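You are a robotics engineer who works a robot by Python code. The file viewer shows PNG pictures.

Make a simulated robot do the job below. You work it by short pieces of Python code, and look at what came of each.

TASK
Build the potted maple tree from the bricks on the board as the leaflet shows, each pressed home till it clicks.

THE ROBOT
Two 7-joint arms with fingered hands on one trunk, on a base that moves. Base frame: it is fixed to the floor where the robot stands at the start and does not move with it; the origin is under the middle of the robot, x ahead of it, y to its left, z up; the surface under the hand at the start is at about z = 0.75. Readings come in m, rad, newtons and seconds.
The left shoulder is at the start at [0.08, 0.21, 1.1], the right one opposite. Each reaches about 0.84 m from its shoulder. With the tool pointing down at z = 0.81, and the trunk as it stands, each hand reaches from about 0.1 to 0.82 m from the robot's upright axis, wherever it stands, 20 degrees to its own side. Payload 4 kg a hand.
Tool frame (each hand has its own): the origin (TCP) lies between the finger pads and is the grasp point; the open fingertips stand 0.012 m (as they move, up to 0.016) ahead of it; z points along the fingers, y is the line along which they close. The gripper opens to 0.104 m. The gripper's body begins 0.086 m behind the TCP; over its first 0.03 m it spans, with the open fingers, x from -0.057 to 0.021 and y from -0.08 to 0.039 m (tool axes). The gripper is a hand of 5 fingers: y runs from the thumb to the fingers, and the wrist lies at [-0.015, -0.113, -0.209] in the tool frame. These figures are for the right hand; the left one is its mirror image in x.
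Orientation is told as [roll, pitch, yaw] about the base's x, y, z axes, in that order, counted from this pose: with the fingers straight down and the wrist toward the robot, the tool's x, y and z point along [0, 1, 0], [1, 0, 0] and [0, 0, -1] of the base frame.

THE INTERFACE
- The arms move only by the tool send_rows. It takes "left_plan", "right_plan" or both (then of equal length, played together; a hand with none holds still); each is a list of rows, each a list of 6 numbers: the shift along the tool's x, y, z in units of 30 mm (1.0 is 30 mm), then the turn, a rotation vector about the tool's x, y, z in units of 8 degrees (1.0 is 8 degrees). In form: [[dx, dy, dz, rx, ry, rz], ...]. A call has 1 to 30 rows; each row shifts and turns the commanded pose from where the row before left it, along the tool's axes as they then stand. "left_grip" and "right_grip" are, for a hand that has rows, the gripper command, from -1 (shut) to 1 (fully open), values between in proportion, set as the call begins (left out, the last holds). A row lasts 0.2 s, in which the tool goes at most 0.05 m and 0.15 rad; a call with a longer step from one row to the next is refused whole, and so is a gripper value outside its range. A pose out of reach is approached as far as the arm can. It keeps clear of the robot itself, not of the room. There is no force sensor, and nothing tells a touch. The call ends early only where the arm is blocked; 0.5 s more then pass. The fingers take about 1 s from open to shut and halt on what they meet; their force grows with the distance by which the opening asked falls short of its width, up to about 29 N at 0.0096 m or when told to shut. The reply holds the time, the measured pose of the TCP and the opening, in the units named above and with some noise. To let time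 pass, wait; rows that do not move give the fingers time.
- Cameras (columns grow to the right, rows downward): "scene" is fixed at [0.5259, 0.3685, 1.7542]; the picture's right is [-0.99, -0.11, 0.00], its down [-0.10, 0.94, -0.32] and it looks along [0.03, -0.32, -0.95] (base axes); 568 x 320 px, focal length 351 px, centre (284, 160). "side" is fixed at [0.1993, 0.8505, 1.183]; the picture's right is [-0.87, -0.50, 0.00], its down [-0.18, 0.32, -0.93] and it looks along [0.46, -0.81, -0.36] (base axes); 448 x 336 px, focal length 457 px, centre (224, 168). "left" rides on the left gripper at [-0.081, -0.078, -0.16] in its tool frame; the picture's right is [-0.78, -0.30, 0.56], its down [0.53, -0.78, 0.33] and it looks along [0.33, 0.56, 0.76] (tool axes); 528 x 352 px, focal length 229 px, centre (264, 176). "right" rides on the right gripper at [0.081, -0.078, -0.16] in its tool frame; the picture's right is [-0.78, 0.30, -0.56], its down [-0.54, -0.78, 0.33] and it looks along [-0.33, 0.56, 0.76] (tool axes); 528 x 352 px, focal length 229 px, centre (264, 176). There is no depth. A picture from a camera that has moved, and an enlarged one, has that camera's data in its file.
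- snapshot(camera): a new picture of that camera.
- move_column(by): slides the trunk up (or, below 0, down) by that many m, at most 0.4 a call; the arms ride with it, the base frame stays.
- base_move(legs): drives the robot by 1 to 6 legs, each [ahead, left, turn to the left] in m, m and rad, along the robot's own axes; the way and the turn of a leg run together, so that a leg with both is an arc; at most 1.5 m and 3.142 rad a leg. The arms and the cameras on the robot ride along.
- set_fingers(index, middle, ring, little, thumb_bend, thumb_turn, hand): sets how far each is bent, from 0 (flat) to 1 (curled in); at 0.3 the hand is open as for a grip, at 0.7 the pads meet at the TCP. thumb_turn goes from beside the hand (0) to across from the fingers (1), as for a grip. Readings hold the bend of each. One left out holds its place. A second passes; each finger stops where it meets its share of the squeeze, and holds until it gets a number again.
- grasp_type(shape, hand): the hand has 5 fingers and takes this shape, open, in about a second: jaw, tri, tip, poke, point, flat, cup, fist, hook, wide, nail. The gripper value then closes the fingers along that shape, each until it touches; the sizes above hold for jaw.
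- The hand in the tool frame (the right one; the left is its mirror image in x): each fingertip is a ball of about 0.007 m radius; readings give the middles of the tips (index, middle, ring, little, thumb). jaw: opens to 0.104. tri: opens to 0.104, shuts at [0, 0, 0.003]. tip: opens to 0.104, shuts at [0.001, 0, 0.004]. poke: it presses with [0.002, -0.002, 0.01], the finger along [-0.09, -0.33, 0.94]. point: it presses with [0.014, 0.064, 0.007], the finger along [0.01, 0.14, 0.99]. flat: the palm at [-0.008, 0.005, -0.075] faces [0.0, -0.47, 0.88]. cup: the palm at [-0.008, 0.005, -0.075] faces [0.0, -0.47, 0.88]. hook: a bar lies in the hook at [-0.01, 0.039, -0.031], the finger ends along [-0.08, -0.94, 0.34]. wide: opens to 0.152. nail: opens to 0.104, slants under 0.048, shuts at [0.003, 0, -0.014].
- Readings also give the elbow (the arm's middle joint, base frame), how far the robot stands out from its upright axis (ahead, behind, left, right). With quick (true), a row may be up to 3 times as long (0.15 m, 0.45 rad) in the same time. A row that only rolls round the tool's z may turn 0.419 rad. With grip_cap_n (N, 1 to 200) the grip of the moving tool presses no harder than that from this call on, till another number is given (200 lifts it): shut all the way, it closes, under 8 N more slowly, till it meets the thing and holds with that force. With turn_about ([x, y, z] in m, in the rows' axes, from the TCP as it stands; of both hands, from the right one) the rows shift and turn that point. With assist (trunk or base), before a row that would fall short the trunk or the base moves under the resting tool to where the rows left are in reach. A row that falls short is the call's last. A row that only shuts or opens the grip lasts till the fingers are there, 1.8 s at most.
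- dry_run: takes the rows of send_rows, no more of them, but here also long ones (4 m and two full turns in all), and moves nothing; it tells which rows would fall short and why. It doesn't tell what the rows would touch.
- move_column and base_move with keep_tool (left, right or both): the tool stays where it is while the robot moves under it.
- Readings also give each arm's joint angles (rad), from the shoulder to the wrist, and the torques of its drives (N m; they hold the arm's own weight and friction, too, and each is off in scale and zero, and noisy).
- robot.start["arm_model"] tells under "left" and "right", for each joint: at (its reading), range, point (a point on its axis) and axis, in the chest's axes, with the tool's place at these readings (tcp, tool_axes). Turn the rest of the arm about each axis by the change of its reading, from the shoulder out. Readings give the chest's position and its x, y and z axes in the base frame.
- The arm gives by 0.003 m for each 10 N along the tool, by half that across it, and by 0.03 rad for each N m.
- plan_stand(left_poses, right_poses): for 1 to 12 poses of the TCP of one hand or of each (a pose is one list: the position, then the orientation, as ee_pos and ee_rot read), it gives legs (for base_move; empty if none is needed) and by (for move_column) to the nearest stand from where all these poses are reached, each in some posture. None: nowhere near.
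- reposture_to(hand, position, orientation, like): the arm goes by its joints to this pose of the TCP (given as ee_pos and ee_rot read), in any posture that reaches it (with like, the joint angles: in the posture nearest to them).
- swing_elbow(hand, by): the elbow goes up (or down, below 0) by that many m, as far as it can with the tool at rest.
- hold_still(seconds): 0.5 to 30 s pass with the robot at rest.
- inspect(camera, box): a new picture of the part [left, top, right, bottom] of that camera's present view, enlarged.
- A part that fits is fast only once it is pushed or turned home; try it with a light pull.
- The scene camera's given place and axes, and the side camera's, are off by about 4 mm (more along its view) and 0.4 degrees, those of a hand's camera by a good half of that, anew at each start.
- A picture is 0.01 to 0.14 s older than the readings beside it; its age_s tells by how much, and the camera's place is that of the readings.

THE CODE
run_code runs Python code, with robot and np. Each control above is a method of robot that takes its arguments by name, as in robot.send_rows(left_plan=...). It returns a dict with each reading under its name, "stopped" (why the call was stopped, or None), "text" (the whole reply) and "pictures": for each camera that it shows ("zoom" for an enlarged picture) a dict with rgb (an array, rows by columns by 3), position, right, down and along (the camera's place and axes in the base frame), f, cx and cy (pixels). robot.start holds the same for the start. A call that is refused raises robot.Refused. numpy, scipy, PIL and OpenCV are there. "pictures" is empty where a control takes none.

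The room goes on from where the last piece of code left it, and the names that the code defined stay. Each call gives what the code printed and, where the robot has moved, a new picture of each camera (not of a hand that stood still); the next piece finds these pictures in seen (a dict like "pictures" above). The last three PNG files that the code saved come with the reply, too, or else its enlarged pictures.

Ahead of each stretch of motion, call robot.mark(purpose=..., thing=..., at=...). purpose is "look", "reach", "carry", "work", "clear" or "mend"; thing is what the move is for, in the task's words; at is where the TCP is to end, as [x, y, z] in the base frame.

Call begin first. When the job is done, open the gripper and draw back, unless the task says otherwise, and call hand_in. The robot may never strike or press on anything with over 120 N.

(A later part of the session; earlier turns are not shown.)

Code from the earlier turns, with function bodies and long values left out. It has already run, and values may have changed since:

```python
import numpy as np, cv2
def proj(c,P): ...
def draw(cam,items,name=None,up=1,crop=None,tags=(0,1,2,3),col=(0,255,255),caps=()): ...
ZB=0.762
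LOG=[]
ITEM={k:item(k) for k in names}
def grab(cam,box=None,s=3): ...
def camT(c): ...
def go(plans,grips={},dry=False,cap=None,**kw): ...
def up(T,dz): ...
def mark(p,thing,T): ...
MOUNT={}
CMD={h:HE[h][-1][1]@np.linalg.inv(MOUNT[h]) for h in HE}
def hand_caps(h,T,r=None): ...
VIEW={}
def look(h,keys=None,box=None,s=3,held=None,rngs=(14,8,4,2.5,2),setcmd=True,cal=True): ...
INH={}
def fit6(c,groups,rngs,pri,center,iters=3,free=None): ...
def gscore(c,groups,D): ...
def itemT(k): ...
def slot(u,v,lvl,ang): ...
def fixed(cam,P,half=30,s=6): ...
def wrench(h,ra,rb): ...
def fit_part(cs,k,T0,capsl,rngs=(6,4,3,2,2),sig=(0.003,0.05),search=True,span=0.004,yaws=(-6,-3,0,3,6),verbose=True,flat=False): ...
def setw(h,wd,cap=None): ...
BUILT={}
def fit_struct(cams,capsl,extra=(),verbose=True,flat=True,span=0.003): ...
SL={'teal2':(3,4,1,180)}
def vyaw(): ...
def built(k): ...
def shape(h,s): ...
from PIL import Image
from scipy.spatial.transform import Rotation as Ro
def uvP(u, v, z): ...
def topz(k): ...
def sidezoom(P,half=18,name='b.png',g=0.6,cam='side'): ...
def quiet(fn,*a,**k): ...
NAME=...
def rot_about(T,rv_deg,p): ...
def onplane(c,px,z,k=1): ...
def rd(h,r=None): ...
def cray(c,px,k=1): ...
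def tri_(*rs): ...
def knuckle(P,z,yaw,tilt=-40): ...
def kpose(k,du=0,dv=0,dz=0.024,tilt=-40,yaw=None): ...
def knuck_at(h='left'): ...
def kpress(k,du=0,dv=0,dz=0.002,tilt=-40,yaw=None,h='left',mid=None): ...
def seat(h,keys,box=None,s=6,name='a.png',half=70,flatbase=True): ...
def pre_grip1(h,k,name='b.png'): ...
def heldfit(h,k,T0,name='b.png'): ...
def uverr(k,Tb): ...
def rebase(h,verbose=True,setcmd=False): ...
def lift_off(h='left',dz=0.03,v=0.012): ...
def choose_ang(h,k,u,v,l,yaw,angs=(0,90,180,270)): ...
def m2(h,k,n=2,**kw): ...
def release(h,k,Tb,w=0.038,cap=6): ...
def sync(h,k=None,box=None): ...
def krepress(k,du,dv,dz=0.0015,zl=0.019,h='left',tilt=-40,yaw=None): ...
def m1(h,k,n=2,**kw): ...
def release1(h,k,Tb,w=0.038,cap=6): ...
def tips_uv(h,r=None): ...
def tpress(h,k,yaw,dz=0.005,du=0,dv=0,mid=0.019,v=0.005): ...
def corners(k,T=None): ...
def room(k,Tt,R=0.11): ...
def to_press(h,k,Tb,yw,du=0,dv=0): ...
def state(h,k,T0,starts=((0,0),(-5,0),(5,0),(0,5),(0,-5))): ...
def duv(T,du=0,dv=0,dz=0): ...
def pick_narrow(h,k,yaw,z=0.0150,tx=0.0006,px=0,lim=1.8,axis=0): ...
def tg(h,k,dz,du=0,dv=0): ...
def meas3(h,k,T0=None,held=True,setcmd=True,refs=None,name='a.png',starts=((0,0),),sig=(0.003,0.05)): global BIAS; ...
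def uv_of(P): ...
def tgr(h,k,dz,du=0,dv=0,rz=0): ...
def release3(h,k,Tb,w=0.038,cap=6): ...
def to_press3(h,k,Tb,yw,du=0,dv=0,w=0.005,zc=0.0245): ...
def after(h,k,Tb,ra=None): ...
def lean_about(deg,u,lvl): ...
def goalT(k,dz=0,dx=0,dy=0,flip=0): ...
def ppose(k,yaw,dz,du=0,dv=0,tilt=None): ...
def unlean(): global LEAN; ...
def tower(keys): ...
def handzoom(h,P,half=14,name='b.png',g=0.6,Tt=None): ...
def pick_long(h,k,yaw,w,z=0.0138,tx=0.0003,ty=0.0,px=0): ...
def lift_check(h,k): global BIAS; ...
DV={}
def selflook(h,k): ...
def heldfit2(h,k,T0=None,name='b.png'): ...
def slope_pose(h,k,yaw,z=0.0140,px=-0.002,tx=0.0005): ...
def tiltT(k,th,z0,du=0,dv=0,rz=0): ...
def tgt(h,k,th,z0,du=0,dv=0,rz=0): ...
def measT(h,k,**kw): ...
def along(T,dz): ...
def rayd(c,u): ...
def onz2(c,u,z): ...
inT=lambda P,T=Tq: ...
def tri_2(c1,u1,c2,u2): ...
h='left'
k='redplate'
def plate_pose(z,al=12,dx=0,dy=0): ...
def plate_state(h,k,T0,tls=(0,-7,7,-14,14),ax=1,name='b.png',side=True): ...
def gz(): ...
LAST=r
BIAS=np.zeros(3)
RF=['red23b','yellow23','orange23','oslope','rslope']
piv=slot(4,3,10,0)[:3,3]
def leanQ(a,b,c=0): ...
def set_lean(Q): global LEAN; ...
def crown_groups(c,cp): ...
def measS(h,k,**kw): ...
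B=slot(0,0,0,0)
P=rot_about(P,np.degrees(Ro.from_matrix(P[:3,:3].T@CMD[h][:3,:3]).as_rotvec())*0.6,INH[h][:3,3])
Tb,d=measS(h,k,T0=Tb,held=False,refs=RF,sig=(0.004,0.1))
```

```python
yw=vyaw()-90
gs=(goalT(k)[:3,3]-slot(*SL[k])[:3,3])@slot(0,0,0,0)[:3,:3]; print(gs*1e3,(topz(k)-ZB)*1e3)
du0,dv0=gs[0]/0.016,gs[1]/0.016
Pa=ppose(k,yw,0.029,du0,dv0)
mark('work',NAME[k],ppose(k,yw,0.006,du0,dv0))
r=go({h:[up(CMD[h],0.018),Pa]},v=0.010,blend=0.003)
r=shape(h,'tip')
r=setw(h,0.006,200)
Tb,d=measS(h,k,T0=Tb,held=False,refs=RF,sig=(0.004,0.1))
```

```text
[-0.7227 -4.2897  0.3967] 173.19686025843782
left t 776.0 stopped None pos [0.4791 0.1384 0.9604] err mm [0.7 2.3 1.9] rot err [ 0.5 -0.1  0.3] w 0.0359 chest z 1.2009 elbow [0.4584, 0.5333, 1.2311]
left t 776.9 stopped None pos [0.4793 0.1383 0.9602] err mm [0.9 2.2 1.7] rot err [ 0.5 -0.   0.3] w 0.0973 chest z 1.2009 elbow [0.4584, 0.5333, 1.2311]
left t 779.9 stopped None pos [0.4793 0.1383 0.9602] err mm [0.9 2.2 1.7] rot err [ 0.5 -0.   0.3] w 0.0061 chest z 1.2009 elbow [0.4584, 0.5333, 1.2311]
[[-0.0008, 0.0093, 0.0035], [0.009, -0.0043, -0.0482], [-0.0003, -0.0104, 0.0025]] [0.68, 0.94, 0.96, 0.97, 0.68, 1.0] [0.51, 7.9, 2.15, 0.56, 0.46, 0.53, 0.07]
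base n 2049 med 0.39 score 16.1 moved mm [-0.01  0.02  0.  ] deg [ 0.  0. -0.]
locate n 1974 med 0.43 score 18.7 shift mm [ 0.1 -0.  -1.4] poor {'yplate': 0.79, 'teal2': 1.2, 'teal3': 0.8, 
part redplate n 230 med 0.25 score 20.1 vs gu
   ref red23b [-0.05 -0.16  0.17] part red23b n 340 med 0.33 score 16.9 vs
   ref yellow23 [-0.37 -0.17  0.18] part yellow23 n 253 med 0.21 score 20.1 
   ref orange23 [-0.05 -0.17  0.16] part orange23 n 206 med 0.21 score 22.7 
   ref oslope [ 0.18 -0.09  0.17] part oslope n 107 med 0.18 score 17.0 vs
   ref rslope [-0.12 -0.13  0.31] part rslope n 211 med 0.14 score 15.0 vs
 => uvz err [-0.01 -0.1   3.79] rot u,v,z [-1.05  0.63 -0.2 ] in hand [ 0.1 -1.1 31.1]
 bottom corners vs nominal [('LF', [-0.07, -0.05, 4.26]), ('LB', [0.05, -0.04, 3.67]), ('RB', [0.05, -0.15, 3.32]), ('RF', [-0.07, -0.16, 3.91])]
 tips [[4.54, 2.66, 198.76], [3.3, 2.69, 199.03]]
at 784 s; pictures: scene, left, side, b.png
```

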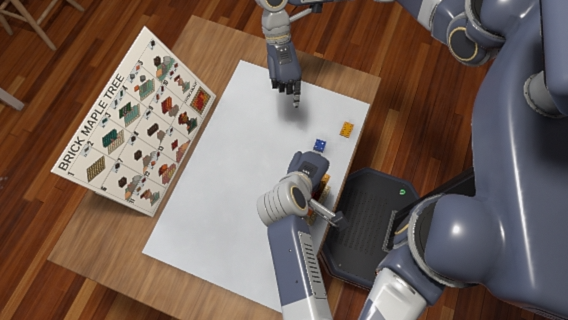

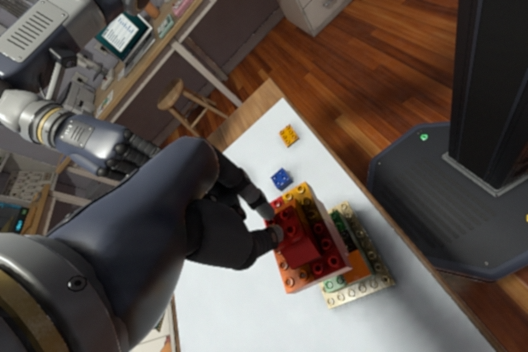

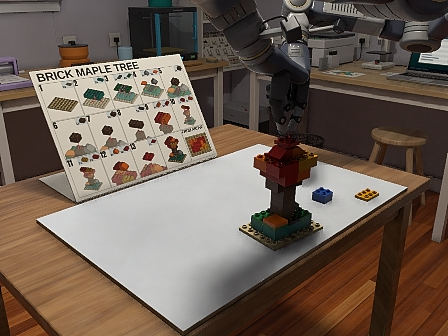

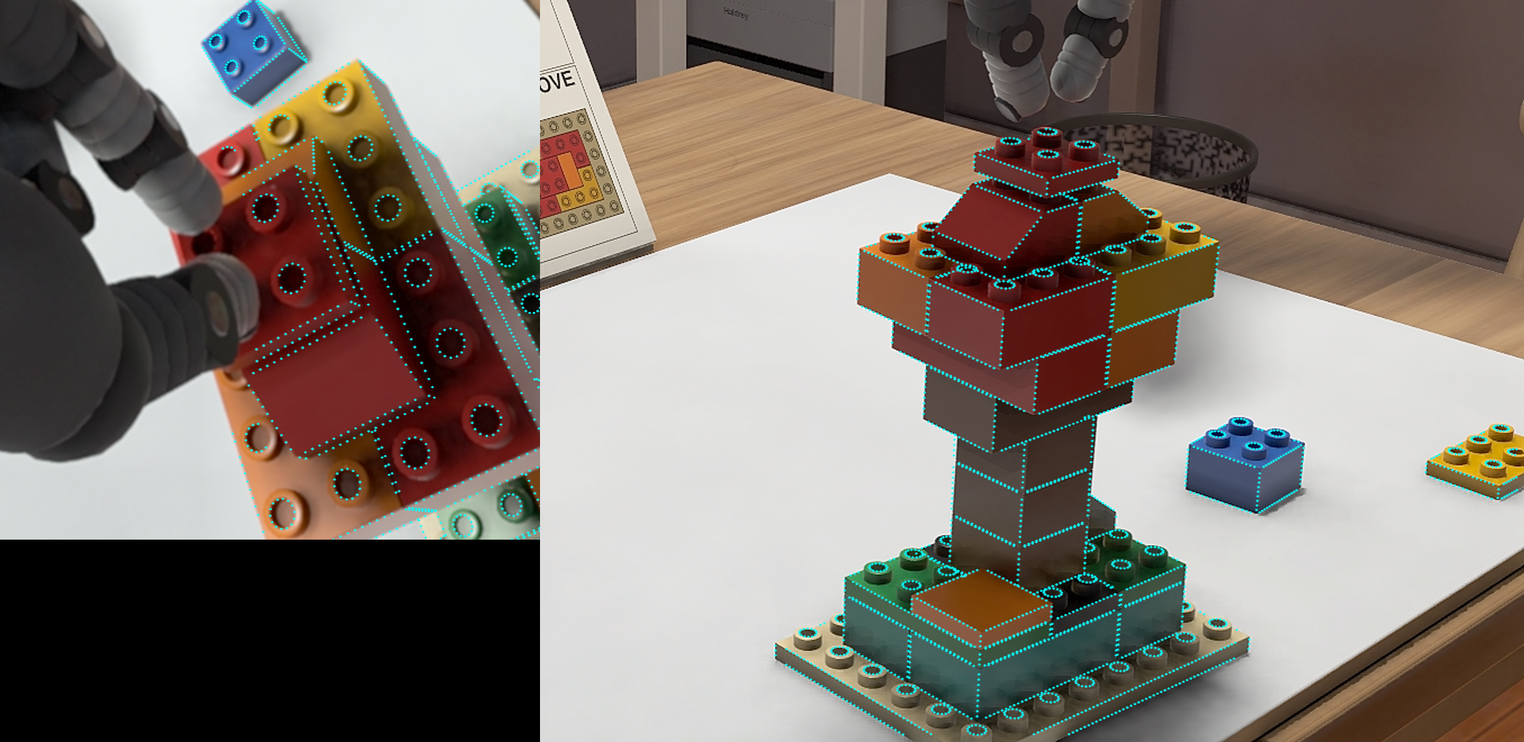

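```python
ra=LAST
r=go({h:[ppose(k,yw,0.020,-0.02,-0.27),ppose(k,yw,0.012,-0.02,-0.25),ppose(k,yw,0.0056,-0.01,-0.17)]},v=0.0022,blend=0.001)
print(wrench(h,ra,r),r['left_fingertips'][0],r['left_fingertips'][4])
def fit_lean(verbose=True):
    global piv,B
    cs=fixed('side',uvP(4,3,0.125),48,6); capsL=hand_caps('left',CMD['left'])
    B=slot(0,0,0,0); piv=slot(4,3,10,0)[:3,3]
    set_lean(np.eye(4)); G0c=crown_groups(cs,capsL)
    sc=[(gscore(cs,G0c,leanQ(a,b)),a,b) for a in np.arange(-2,3.01,0.25) for b in np.arange(-2,2.01,0.25)]
    sc.sort(reverse=True)
    Q=leanQ(sc[0][1],sc[0][2]); set_lean(Q)
    D,r_,sd=fit6([cs],[crown_groups(cs,capsL)],(3,2,2),1/np.array([0.0003,0.0003,0.0003,0.02,0.02,0.02]),piv)
    Q=D@Q; set_lean(Q)
    sh=((Q@slot(4,3,26,0))[:3,3]-slot(4,3,26,0)[:3,3])@B[:3,:3]*1e3
    print('lean grid',[(round(float(s),1),float(a),float(b)) for s,a,b in sc[:2]],'med',np.median(np.abs(r_)).round(2),'rot',(np.degrees(Ro.from_matrix(Q[:3,:3]).as_rotvec())@B[:3,:3]).round(2),'top shift',sh.round(2))
    return sh
sh=fit_lean()
Tb,d=measS(h,k,T0=goalT(k,0.001),held=False,setcmd=False,refs=RF,starts=((0,0),(-4,0),(4,0),(0,4),(0,-4)),sig=(0.004,0.15))
sidezoom(uvP(4,2.9,0.166),half=20,name='c.png',g=0.4)
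```

```text
left t 789.0 stopped None pos [0.4815 0.1359 0.944 ] err mm [1.9 0.9 8.9] rot err [-0.7 -0.1 -0.1] w 0.0047 chest z 1.2012 elbow [0.4609, 0.5317, 1.2171]
(array([  2.2336,   3.0842, -15.668 ]), array([-0.23, -0.67,  0.5 ,  0.16, -0.12, -0.05, -0.01])) [-0.0008, 0.0093, 0.0035] [0.0, -0.0114, 0.0031]
lean grid [(17.1, 1.25, 0.25), (16.8, 1.25, 0.5)] med 0.27 rot [1.01 0.12 0.3 ] top shift [ 0.22 -2.54  0.18]
base n 2020 med 0.41 score 16.0 moved mm [ 0.01 -0.01  0.  ] deg [ 0.    0.   -0.02]
locate n 1927 med 0.5 score 17.5 shift mm [ 0.2  6.5 -2.6] poor {'yplate': 0.83, 'blue': 0.7, 'green1': 1.06, 
part redplate n 99 med 0.28 score 15.2 vs gue
   ref red23b [-0.15 -0.28  0.22] part red23b n 337 med 0.34 score 17.1 vs
   ref yellow23 [-0.46 -0.25  0.3 ] part yellow23 n 255 med 0.27 score 20.1 
   ref orange23 [-0.05 -0.08  0.19] part orange23 n 187 med 0.2 score 22.7 v
   ref oslope [ 0.07 -0.08  0.21] part oslope n 98 med 0.21 score 16.9 vs 
   ref rslope [-0.19 -0.17  0.33] part rslope n 170 med 0.13 score 14.2 vs
 => uvz err [-0.61 -0.41  1.2 ] rot u,v,z [0.35 2.66 0.21] in hand [ 0.2  2.3 14.4]
 bottom corners vs nominal [('LF', [-0.55, -0.47, 1.84]), ('LB', [-0.64, -0.47, 2.05]), ('RB', [-0.68, -0.35, 0.56]), ('RF', [-0.59, -0.35, 0.36])]
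 tips [[4.57, 2.78, 175.7], [3.28, 2.83, 175.2]]
at 797 s; pictures: scene, left, side, b.png, c.png
```

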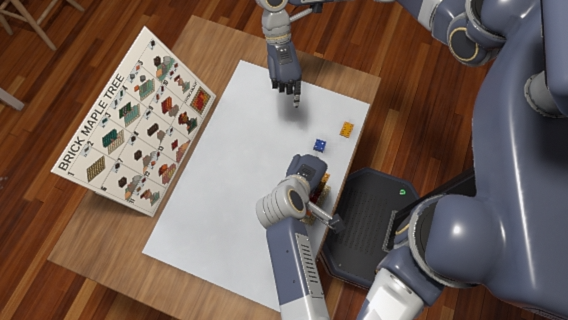

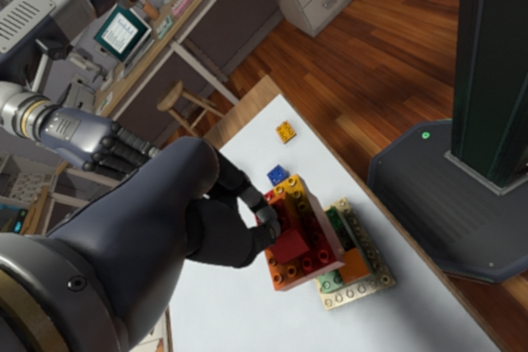

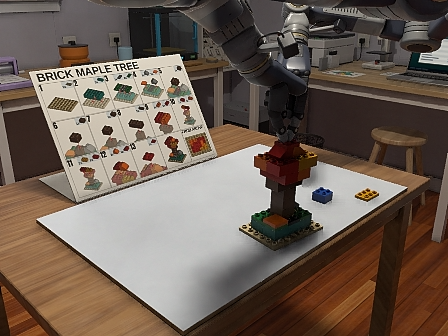

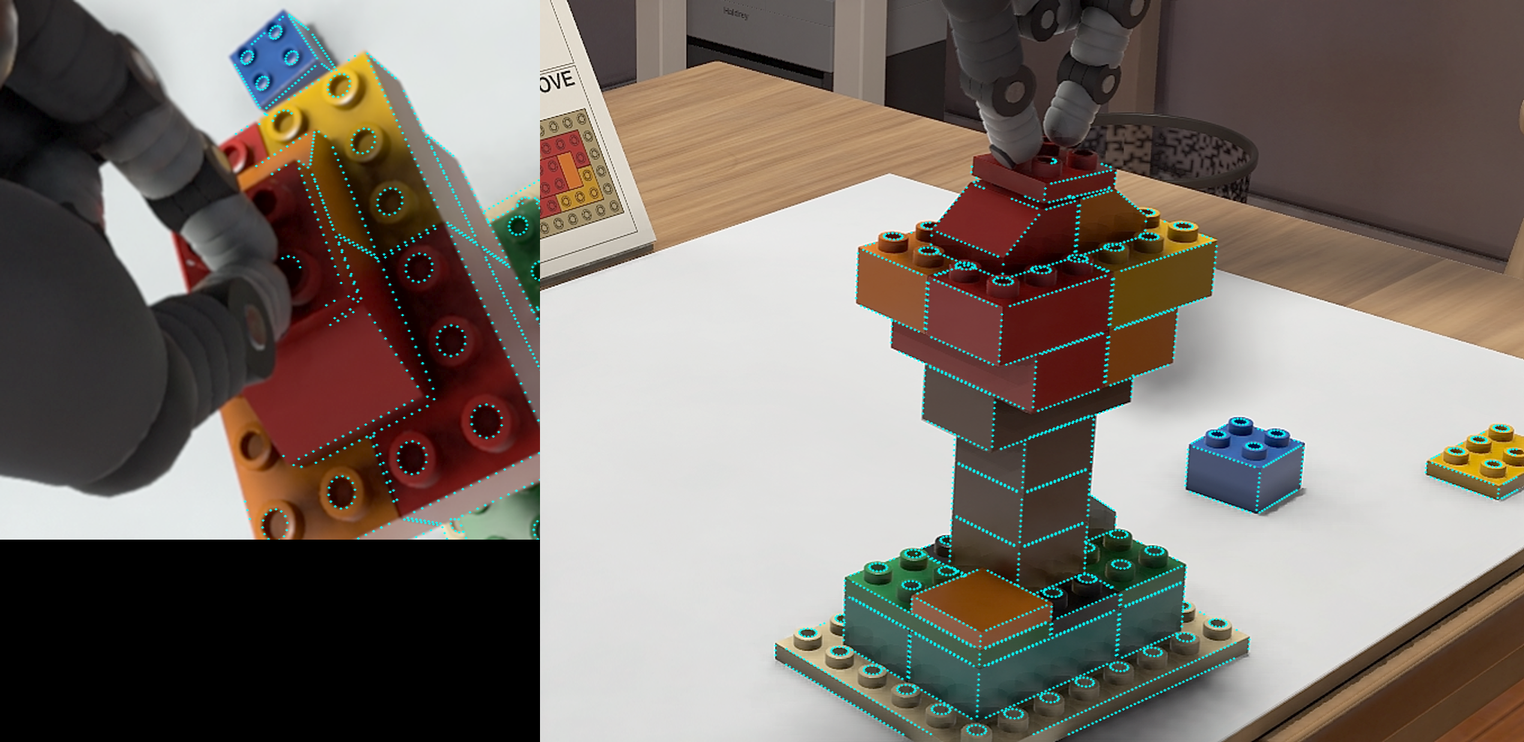

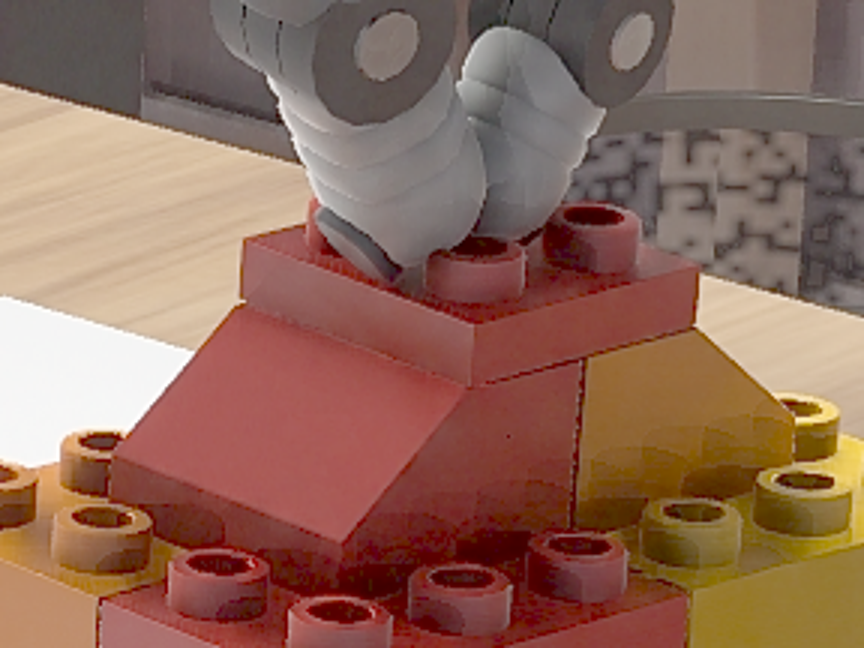

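```python
p=robot.snapshot(camera='side')
print([kk for kk in p.keys()][:8])
if 'left_joint torques' in p: LOG.append(p);LAST=p; print(wrench(h,ra,p),p['left_fingertips'][0],p['left_fingertips'][4],p['left_ee_pos'],p['left_gripper_width'])
sidezoom(uvP(4,2.9,0.166),half=20,name='c.png',g=0.4)
sidezoom(uvP(4,3,0.09),half=62,name='b.png',g=0.5)
sh=fit_lean()
```

```text
['stopped', 'text', 'taken', 'pictures']
lean grid [(15.9, 0.75, 1.75), (15.6, 0.5, 1.75)] med 0.25 rot [0.49 1.26 0.4 ] top shift [ 2.63 -1.58  0.39]
at 801 s; pictures: c.png, b.png
```

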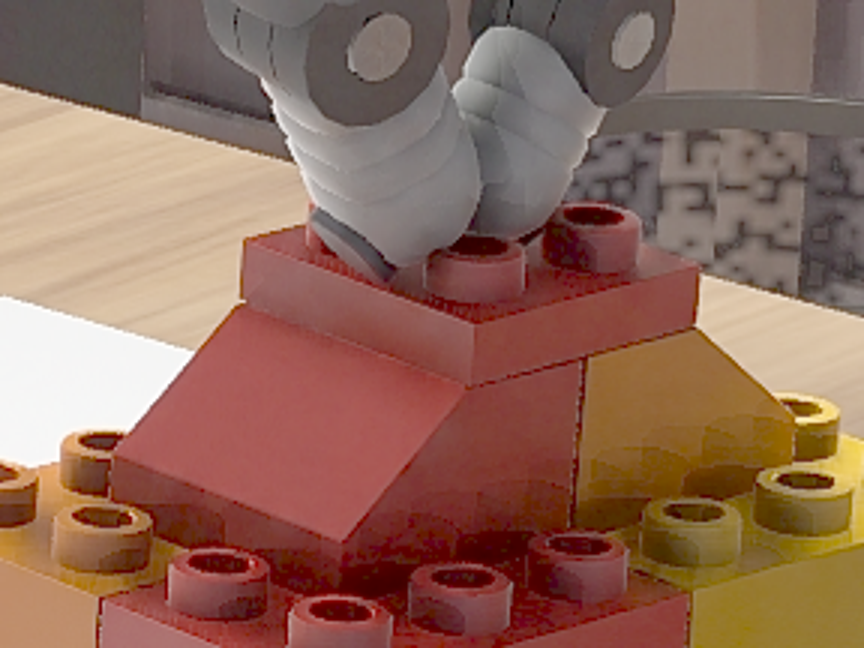

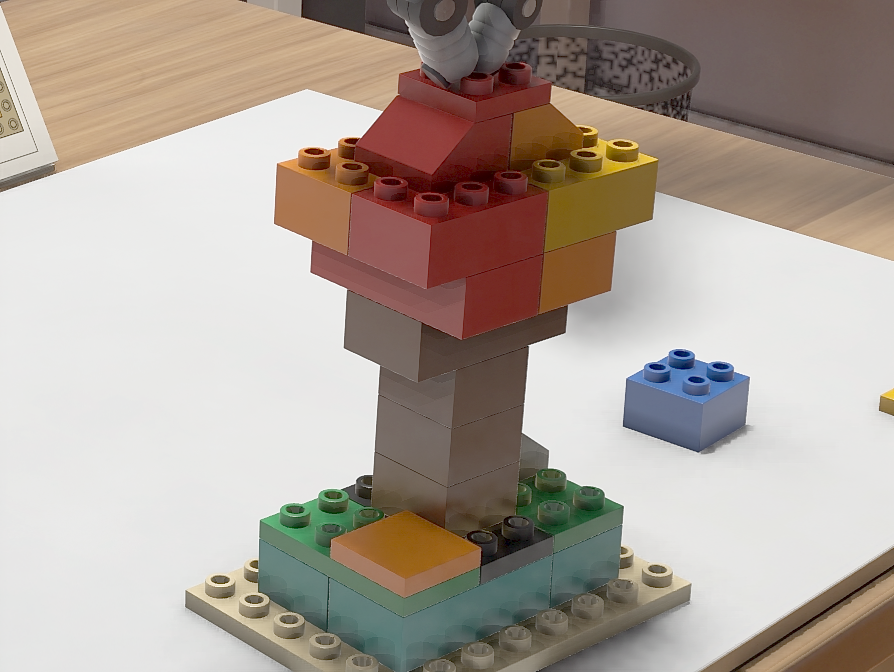

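```python
r=robot.hold_still(seconds=0.5);LOG.append(r);LAST=r
print(wrench(h,ra,r),r['left_fingertips'][0],r['left_fingertips'][4],r['left_ee_pos'],r['left_gripper_width'],((rd(h)[:3,3]-CMD[h][:3,3])*1e3).round(1))
if 'redplate' not in BUILT: built('redplate')
crown=[j for j in BUILT if SL[j][2]>=14]
low=[j for j in ITEM if j not in crown and not j.startswith('brown')]
def fit_lean3(hands=('left','right'),name='b.png'):
    global piv,B
    B=slot(0,0,0,0); piv=slot(4,3,10,0)[:3,3]
    cams=[fixed('side',uvP(4,3,0.10),66,6)]; capsA=hand_caps('left',DV['left']@rd('left',LAST)); cp=[capsA]
    for hh in hands:
        cf,s_=quiet(look,hh,keys=low,cal=False,setcmd=False); print(hh,s_.split('\n')[0][:90])
        Tt=camT(cf)@np.linalg.inv(MOUNT[hh]); DV[hh]=Tt@np.linalg.inv(rd(hh,LAST))
        cams.append(cf); cp.append(hand_caps(hh,Tt)+(capsA if hh=='right' else []))
    set_lean(np.eye(4)); Gs=[crown_groups(c,p_) for c,p_ in zip(cams,cp)]
    gr=[(a,b) for a in np.arange(-2,2.51,0.25) for b in np.arange(-2,2.51,0.25)]
    S=np.array([[gscore(c,g,leanQ(a,b)) for c,g in zip(cams,Gs)] for a,b in gr])
    print('best per camera',[tuple(map(float,gr[i])) for i in S.argmax(0)],'joint',tuple(map(float,gr[S.sum(1).argmax()])))
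    Q=leanQ(*gr[S.sum(1).argmax()]); set_lean(Q)
    D,r_,sd=fit6(cams,[crown_groups(c,p_) for c,p_ in zip(cams,cp)],(3,2,2),1/np.array([0.0003,0.0003,0.0003,0.02,0.02,0.02]),piv)
    Q=D@Q; set_lean(Q)
    sh=((Q@slot(4,3,26,0))[:3,3]-slot(4,3,26,0)[:3,3])@B[:3,:3]*1e3
    print('med',np.median(np.abs(r_)).round(2),'rot',(np.degrees(Ro.from_matrix(Q[:3,:3]).as_rotvec())@B[:3,:3]).round(2),'top shift',sh.round(2))
    ims=[]
    for c,p_ in zip(cams[1:],cp[1:]):
        u_=proj(c,uvP(4,3,0.11)); ims.append(draw(c,list(ITEM.values()),caps=p_,crop=[max(0,u_[0]-220),max(0,u_[1]-220),max(0,u_[0]-220)+440,max(0,u_[1]-220)+440],up=1.7))
    Hh=max(i.shape[0] for i in ims); Image.fromarray((255*(np.hstack([np.pad(i,((0,Hh-i.shape[0]),(0,0),(0,0))) for i in ims])/255.)**0.6).astype(np.uint8)).save(name)
    return sh
DV['left']=TT_@np.linalg.inv(rd('left',LAST))
sh=fit_lean3()
```

```text
(array([ 0.873 , -0.6665, -9.5977]), array([ 0.07,  0.04,  0.16,  0.48, -0.09,  0.  , -0.02])) [-0.0023, 0.0046, 0.002] [-0.0001, -0.0079, 0.0027] [0.4784, 0.1378, 0.9434] 0.0056 [1.5 1.8 4.8]
left locate n 1295 med 0.44 score 18.8 shift mm [ 1.4 -0.5 -0.6] poor {'yplate': 0.76, 'teal2':
right locate n 1389 med 0.24 score 21.4 shift mm [ 3.8 -0.9  0. ] poor {}
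best per camera [(0.75, 1.75), (0.5, 1.75), (0.5, 1.5)] joint (0.5, 1.75)
med 0.37 rot [0.38 1.23 0.39] top shift [ 2.99 -1.03  0.15]
at 809 s; pictures: scene, side, b.png
```

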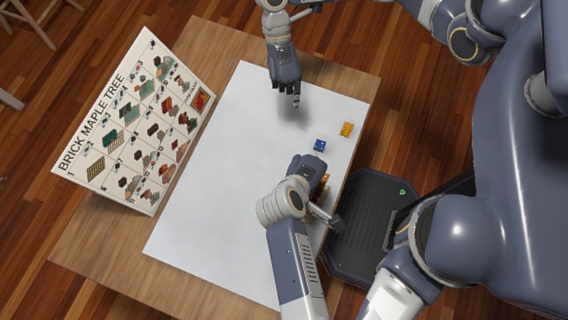

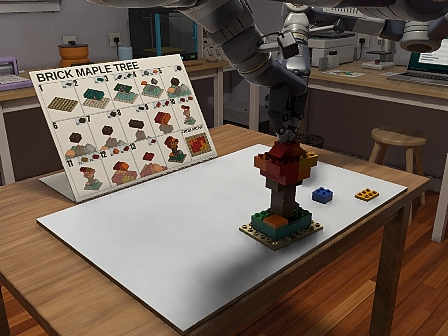

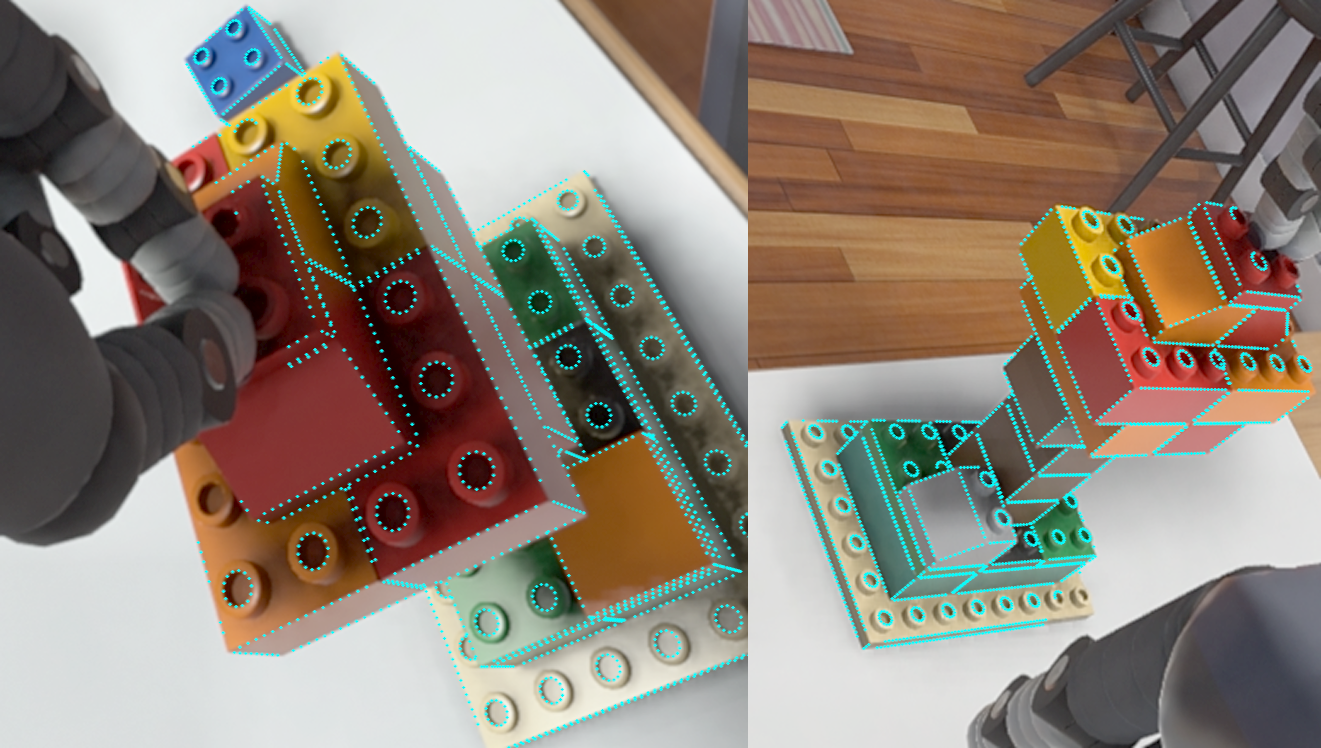

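```python
mark('mend','brown trunk bricks',duv(CMD[h],-0.003,0.0011,-0.002))
r=go({h:[duv(CMD[h],-0.0030,0.0011,-0.002)]},v=0.0008,n=6)
print(wrench(h,ra,r),r['left_fingertips'][0],r['left_fingertips'][4],r['left_gripper_width'])
sh=fit_lean3()
sidezoom(uvP(4,2.9,0.166),half=20,name='c.png',g=0.4)
```

```text
left t 810.8 stopped None pos [0.4827 0.1379 0.9385] err mm [0.9 0.5 5.4] rot err [-0.3 -0.  -0. ] w 0.0063 chest z 1.2 elbow [0.4601, 0.5313, 1.2138]
(array([  1.1347,   0.0436, -12.2976]), array([ 0.07, -0.42,  0.44,  0.59, -0.11, -0.04, -0.07])) [-0.0023, 0.0058, 0.003] [-0.001, -0.0056, 0.0009] 0.0063
left locate n 1286 med 0.44 score 18.6 shift mm [ 1.5 -1.1 -0.1] poor {'yplate': 0.76, 'teal2':
right locate n 1389 med 0.25 score 21.5 shift mm [ 3.6 -1.1 -0. ] poor {}
best per camera [(1.0, 1.0), (1.0, 1.0), (1.0, 0.75)] joint (1.0, 1.0)
med 0.41 rot [0.62 0.72 0.31] top shift [ 1.62 -1.65  0.13]
at 819 s; pictures: scene, side, b.png, c.png
```

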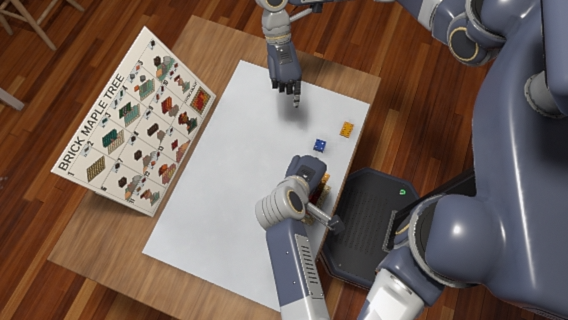

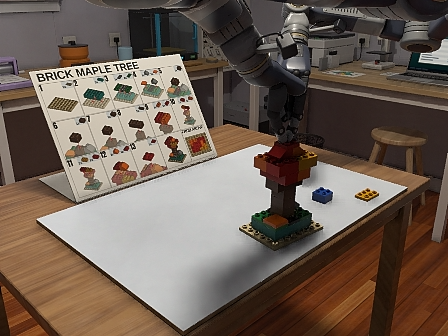

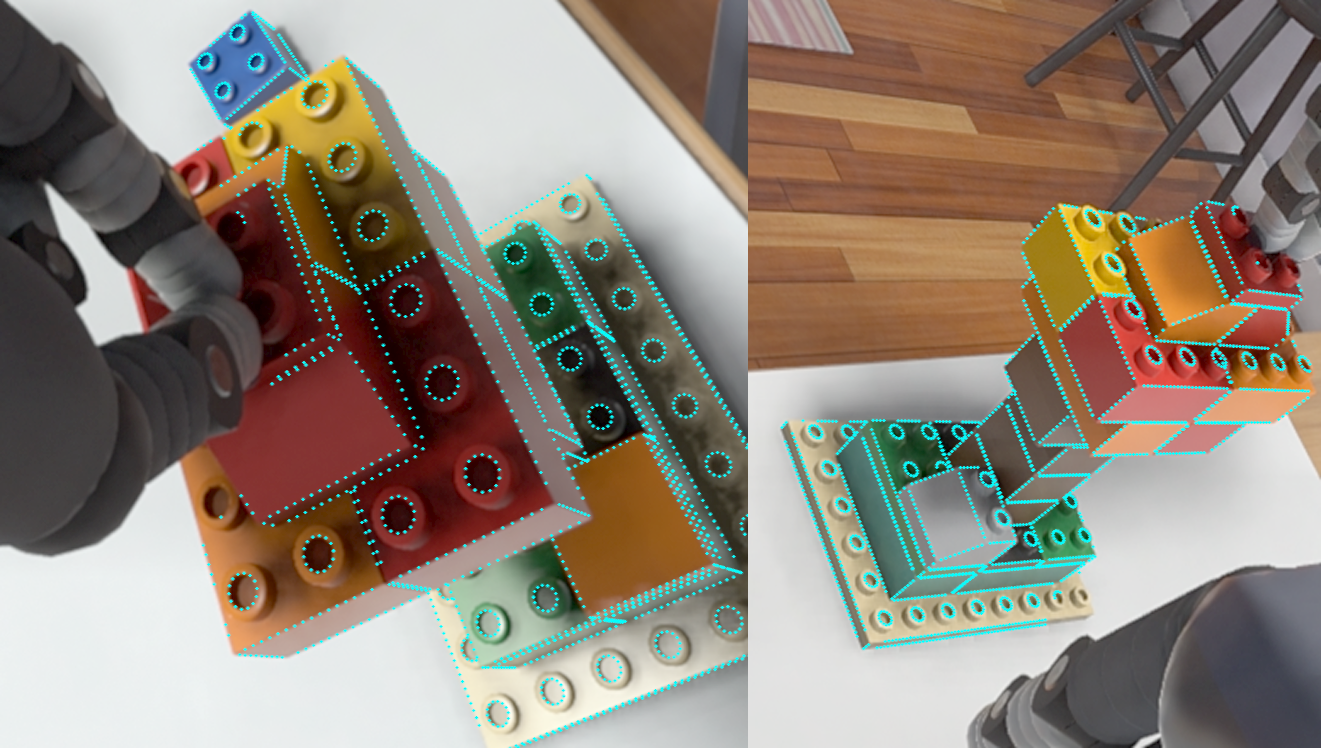

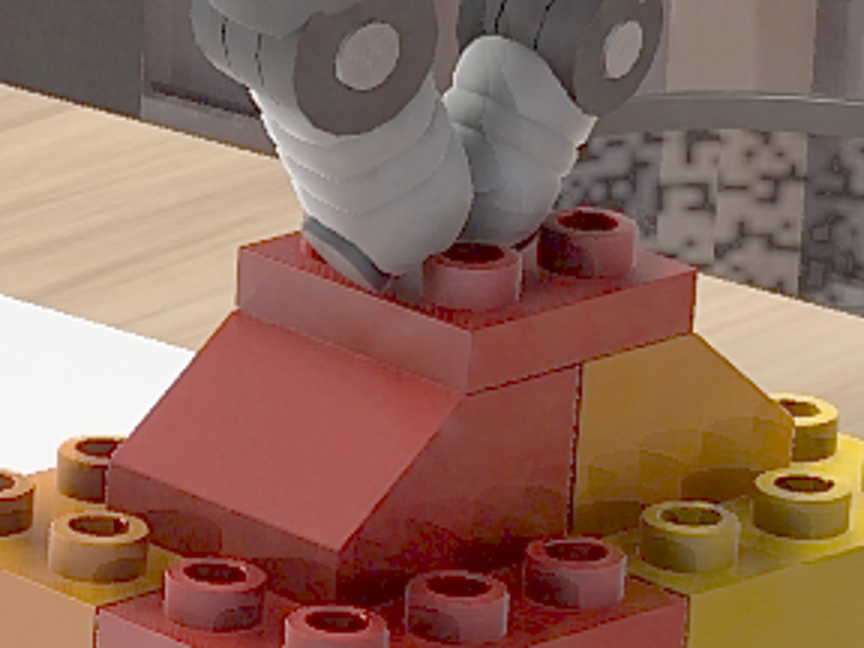

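```python
r=go({h:[duv(CMD[h],-0.0020,0.0024,-0.0008)]},v=0.0008,n=5)
print(wrench(h,ra,r),r['left_fingertips'][0],r['left_fingertips'][4],r['left_gripper_width'])
sh=fit_lean3()
tower(['brownA','brownB','brownC','brown24','red24','orange24'])
sidezoom(uvP(4,2.9,0.166),half=20,name='c.png',g=0.4)
```

```text
left t 821.9 stopped None pos [0.4846 0.1388 0.9391] err mm [-0.2  0.5  6.8] rot err [-0.3  0.1 -0.1] w 0.0063 chest z 1.1956 elbow [0.4614, 0.5312, 1.2191]
(array([ -1.8589,   0.6559, -13.9106]), array([-0.28, -0.52,  0.27, -0.24,  0.03, -0.05, -0.03])) [-0.0008, 0.0066, 0.0028] [-0.001, -0.0056, 0.0009] 0.0063
left locate n 1304 med 0.44 score 18.9 shift mm [ 1.3 -0.3 -0.8] poor {'yplate': 0.77, 'teal2':
right locate n 1388 med 0.27 score 21.4 shift mm [ 3.4 -1.2  0. ] poor {}
best per camera [(0.5, 0.5), (0.5, 0.25), (0.25, 0.25)] joint (0.5, 0.25)
med 0.44 rot [0.13 0.22 0.26] top shift [ 0.44 -0.73 -0.05]
brownA [ 0.01 -0.87  0.33] [-0.51  1.06 -0.38] part brownA n 74 med 0.22 score 13.4 vs gues
brownB [ 0.04 -0.61  0.13] [-0.28  1.14  0.01] part brownB n 91 med 0.13 score 13.0 vs gues
brownC [ 0.19 -0.75  0.11] [-0.5   0.51  0.1 ] part brownC n 71 med 0.16 score 12.1 vs gues
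brown24 [ 0.2  -0.88  0.17] [-0.06  0.5   0.19] part brown24 n 87 med 0.23 score 16.9 vs gue
red24 [ 0.39 -0.98  0.05] [0.33 0.28 0.1 ] part red24 n 86 med 0.13 score 17.6 vs guess
orange24 [-0.09 -1.45 -0.68] [-1.96  0.46  0.47] part orange24 n 50 med 0.15 score 20.4 vs gu
at 831 s; pictures: scene, side, b.png, c.png
```

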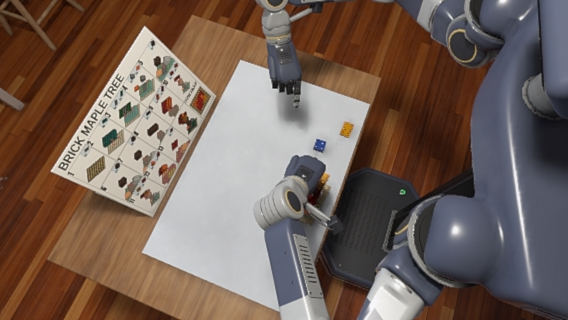

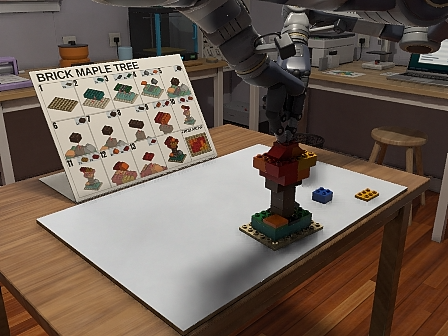

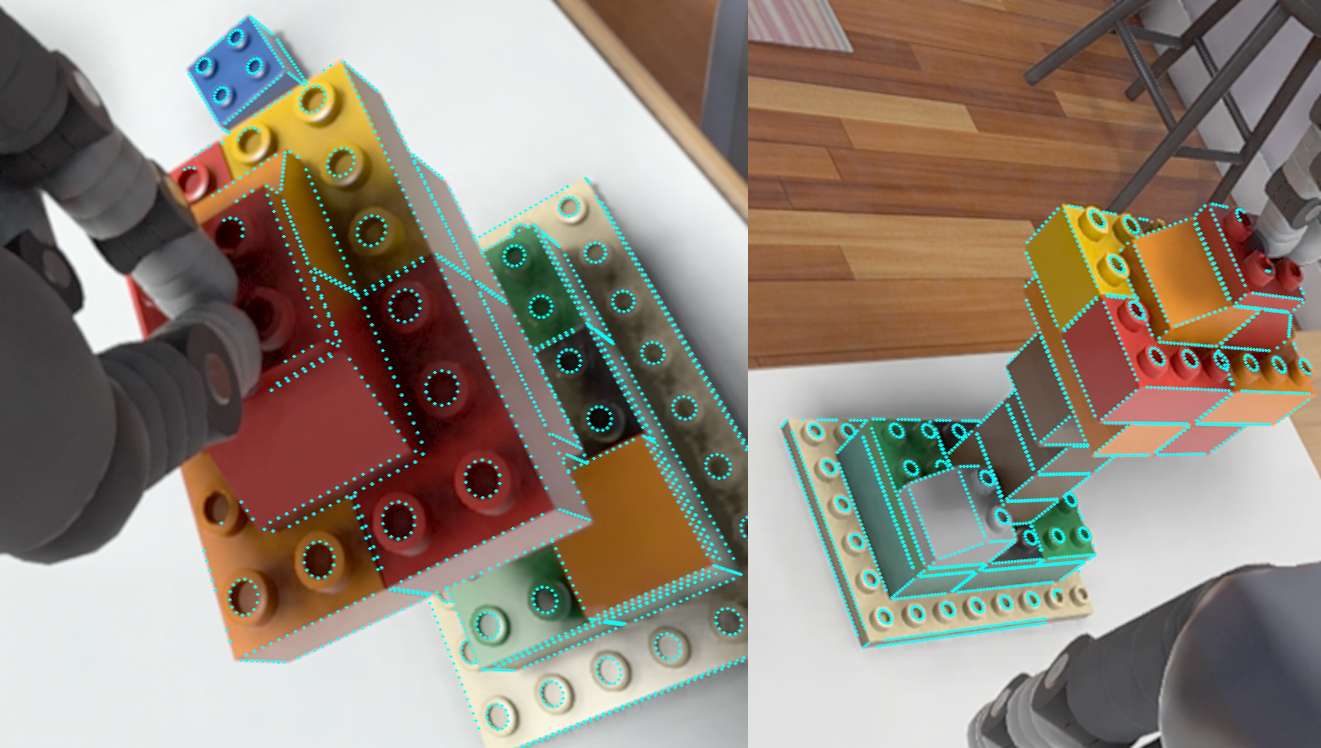

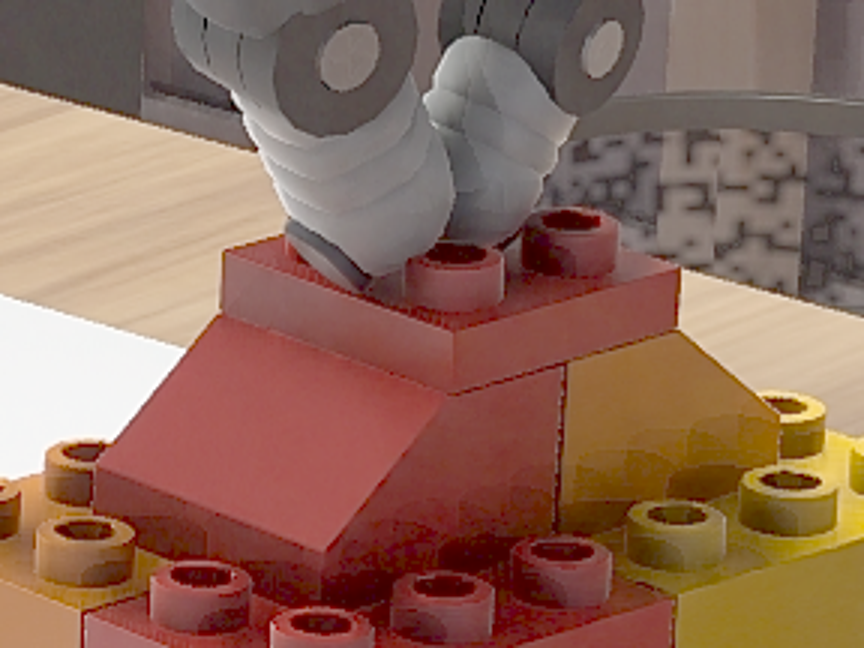

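```python
mark('clear',NAME['redplate'],up(CMD[h],0.05))
r=go({h:[up(CMD[h],0.013)]},n=2)
print(r['left_fingertips'][0],r['left_fingertips'][4],r['left_gripper_width'])
sidezoom(uvP(4,2.9,0.168),half=22,name='c.png',g=0.4)
cs=fixed('side',uvP(4,3,0.09),66,5)
fit_struct([cs],[hand_caps(h,CMD[h])]); print(itemT('base')[:2,3],vyaw())
sh=fit_lean3()
```

```text
left t 831.9 stopped None pos [0.4839 0.1406 0.9468] err mm [-0.9  2.3  1.5] rot err [-0.2  0.1 -0.1] w 0.0076 chest z 1.1948 elbow [0.4627, 0.5347, 1.2181]
[-0.0008, 0.0103, 0.0041] [-0.0002, -0.0106, 0.0024] 0.0076
 base n 2177 med 0.35 score 16.5 moved mm [-0.28 -0.45  0.  ] deg [ 0.    0.   -0.04]
[0.4818 0.1332] -22.11145758038424
left locate n 1310 med 0.47 score 18.8 shift mm [ 0.1 -0.6 -0.1] poor {'yplate': 0.76, 'teal2':
right locate n 1372 med 0.24 score 21.3 shift mm [ 4.4 -0.2  0.1] poor {}
best per camera [(0.5, 0.25), (0.5, 0.25), (0.0, 0.25)] joint (0.5, 0.25)
med 0.41 rot [0.19 0.23 0.31] top shift [ 0.44 -0.67 -0.06]
at 840 s; pictures: scene, left, side, c.png, b.png
```

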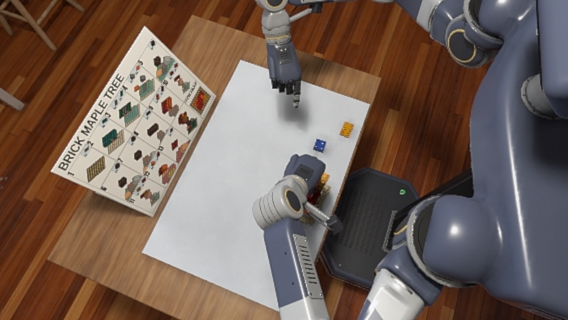

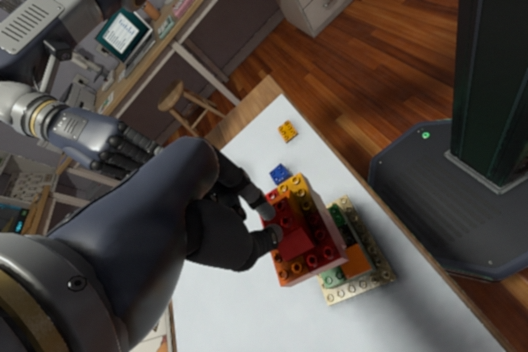

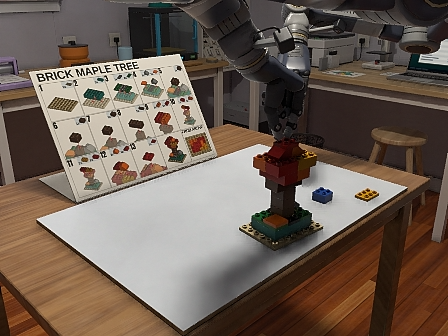

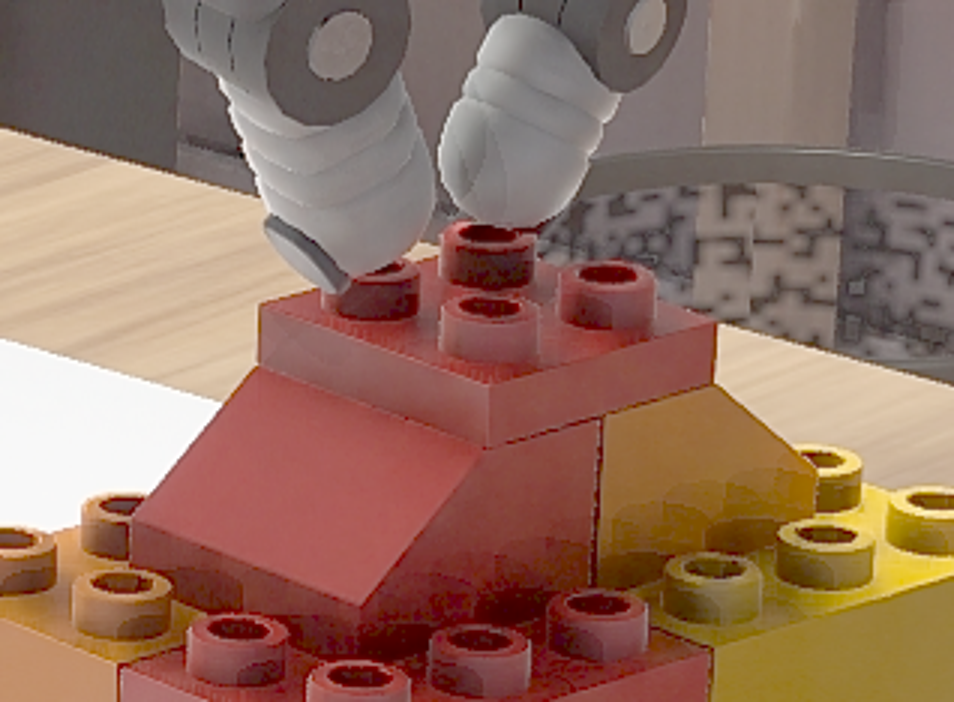

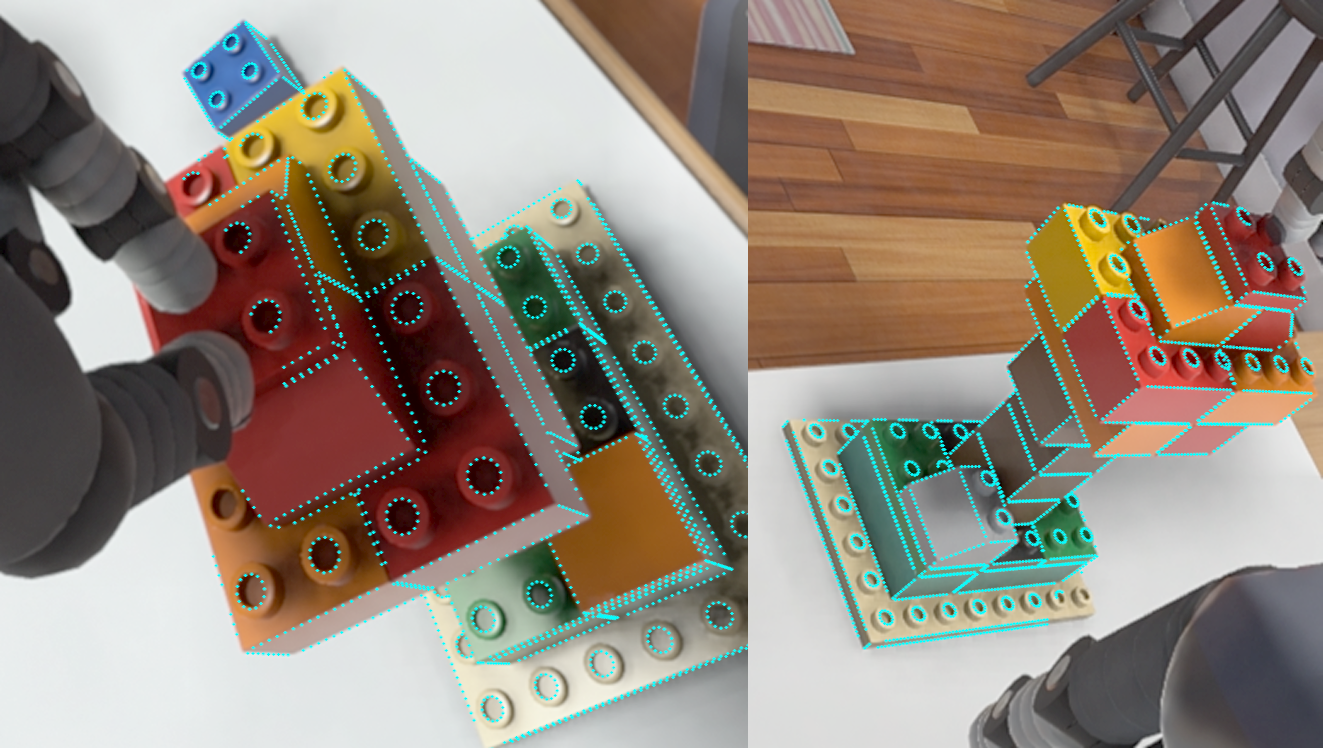

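```python
sidezoom(uvP(4,3,0.045),half=40,name='a.png',g=0.45)
sidezoom(uvP(4,3,0.125),half=36,name='c.png',g=0.45)
cr=grab('right',[225,50,345,160],6)
Image.fromarray((255*(cr['rgb']/255.)**0.5).astype(np.uint8)).resize((cr['rgb'].shape[1]*2,cr['rgb'].shape[0]*2),Image.LANCZOS).save('b.png')
cs=fixed('side',uvP(4,3,0.09),68,6); capsA=hand_caps('left',DV['left']@rd('left',LAST))
cR=VIEW['right']; cL=VIEW['left']; B=slot(0,0,0,0)
cp=[capsA,hand_caps('right',camT(cR)@np.linalg.inv(MOUNT['right']))+capsA,capsA]
for j in ['base']+list(BUILT):
    try:
        T0_=itemT(j); Tr,s4=quiet(fit_part,[cs,cR,cL],j,T0_,cp,search=False,rngs=(4,3,2,2),sig=(0.001,0.03))
        b=(Tr[:3,3]-T0_[:3,3])@B[:3,:3]*1e3; rv=np.degrees(Ro.from_matrix(Tr[:3,:3]@T0_[:3,:3].T).as_rotvec())@B[:3,:3]
        print(j.ljust(9),SL.get(j),b.round(2),rv.round(1),s4.strip().split(j)[1][:28])
    except Exception as e: print(j,'ERR',e)
```

```text
base      None [ 0.  -0.  -0.1] [-0.1 -0.  -0.1]  n 1227 med 0.26 score 20.3 
teal2     (3, 4, 1, 180) [-0.24 -0.22 -0.33] [ 0.2  0.4 -0.3]  n 161 med 0.2 score 17.9 vs
teal1     (3, 2, 1, 180) [ 0.19 -0.1  -0.42] [-0.5  0.   0. ]  n 176 med 0.28 score 15.2 v
teal3     (6, 3, 1, 270) [ 0.2  -0.   -0.03] [ 0.5 -1.8 -0.4]  n 202 med 0.24 score 15.2 v
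black     (4, 3, 4, 90) [0.13 0.21 0.02] [ 0.6 -0.1 -0.4]  n 250 med 0.33 score 18.9 v
green1    (2, 3, 4, 270) [ 0.41  0.25 -0.08] [ 0.1 -0.1  0.5]  n 368 med 0.43 score 18.6 v
green2    (6, 3, 4, 270) [-0.19  0.26  0.18] [ 0.5 -0.3 -0.5]  n 340 med 0.34 score 16.8 v
tile      (2, 2, 5, 180) [ 0.64  0.45 -0.31] [ 0.8 -0.1 -0. ]  n 197 med 0.45 score 22.1 v
gslope    (6, 4, 5, 0) [0.13 0.17 0.07] [ 0.8  0.1 -0.3]  n 148 med 0.29 score 18.2 v
brownA    (4, 3, 5, 90) [0.67 0.28 0.04] [ 0.2 -0.2 -0.5]  n 136 med 0.27 score 13.5 v
brownB    (4, 3, 8, 180) [ 0.37  0.08 -0.21] [-0.1 -0.2 -0.1]  n 165 med 0.26 score 11.6 v
brownC    (4, 3, 11, 180) [ 0.04 -0.3   0.03] [-0.3  0.3  0.1]  n 112 med 0.19 score 11.7 v
brown24   (4, 3, 14, 180) [-0.22 -0.    0.07] [-0.2  0.4  0.2]  n 149 med 0.35 score 18.8 v
red24     (3, 3, 17, 270) [ 0.3  -0.13 -0.28] [-0.2  0.2 -0.4]  n 182 med 0.34 score 17.0 v
orange24  (5, 3, 17, 270) [-0.34 -0.25 -0.1 ] [-0.8  0.6  0.3]  n 177 med 0.35 score 18.5 v
red23a    (5.5, 4, 20, 180) [-0.22  0.35  0.18] [ 0.   0.3 -0.4]  n 178 med 0.22 score 21.7 v
orange23  (2.5, 4, 20, 180) [ 0.09  0.25 -0.19] [ 0.2  0.4 -0. ]  n 298 med 0.33 score 21.8 v
red23b    (2.5, 2, 20, 180) [-0.05 -0.47 -0.05] [-0.9  0.2 -0.4]  n 339 med 0.32 score 17.4 v
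yellow23  (5.5, 2, 20, 180) [-0.37 -0.35  0.12] [-0.4  0.3  0.1]  n 363 med 0.34 score 20.9 v
oslope    (5, 3, 23, 0) [ 0.01 -0.02  0.02] [-0.1 -0.4  0.6]  n 201 med 0.48 score 18.5 v
rslope    (3, 3, 23, 180) [-0.14 -0.06  0.06] [0.4 0.2 0.1]  n 224 med 0.27 score 14.0 v
redplate  (4, 3, 26, 180) [-0.09 -0.2  -0.08] [-0.8  0.2 -0.2]  n 283 med 0.41 score 16.0 v
at 846 s; pictures: a.png, c.png, b.png
```

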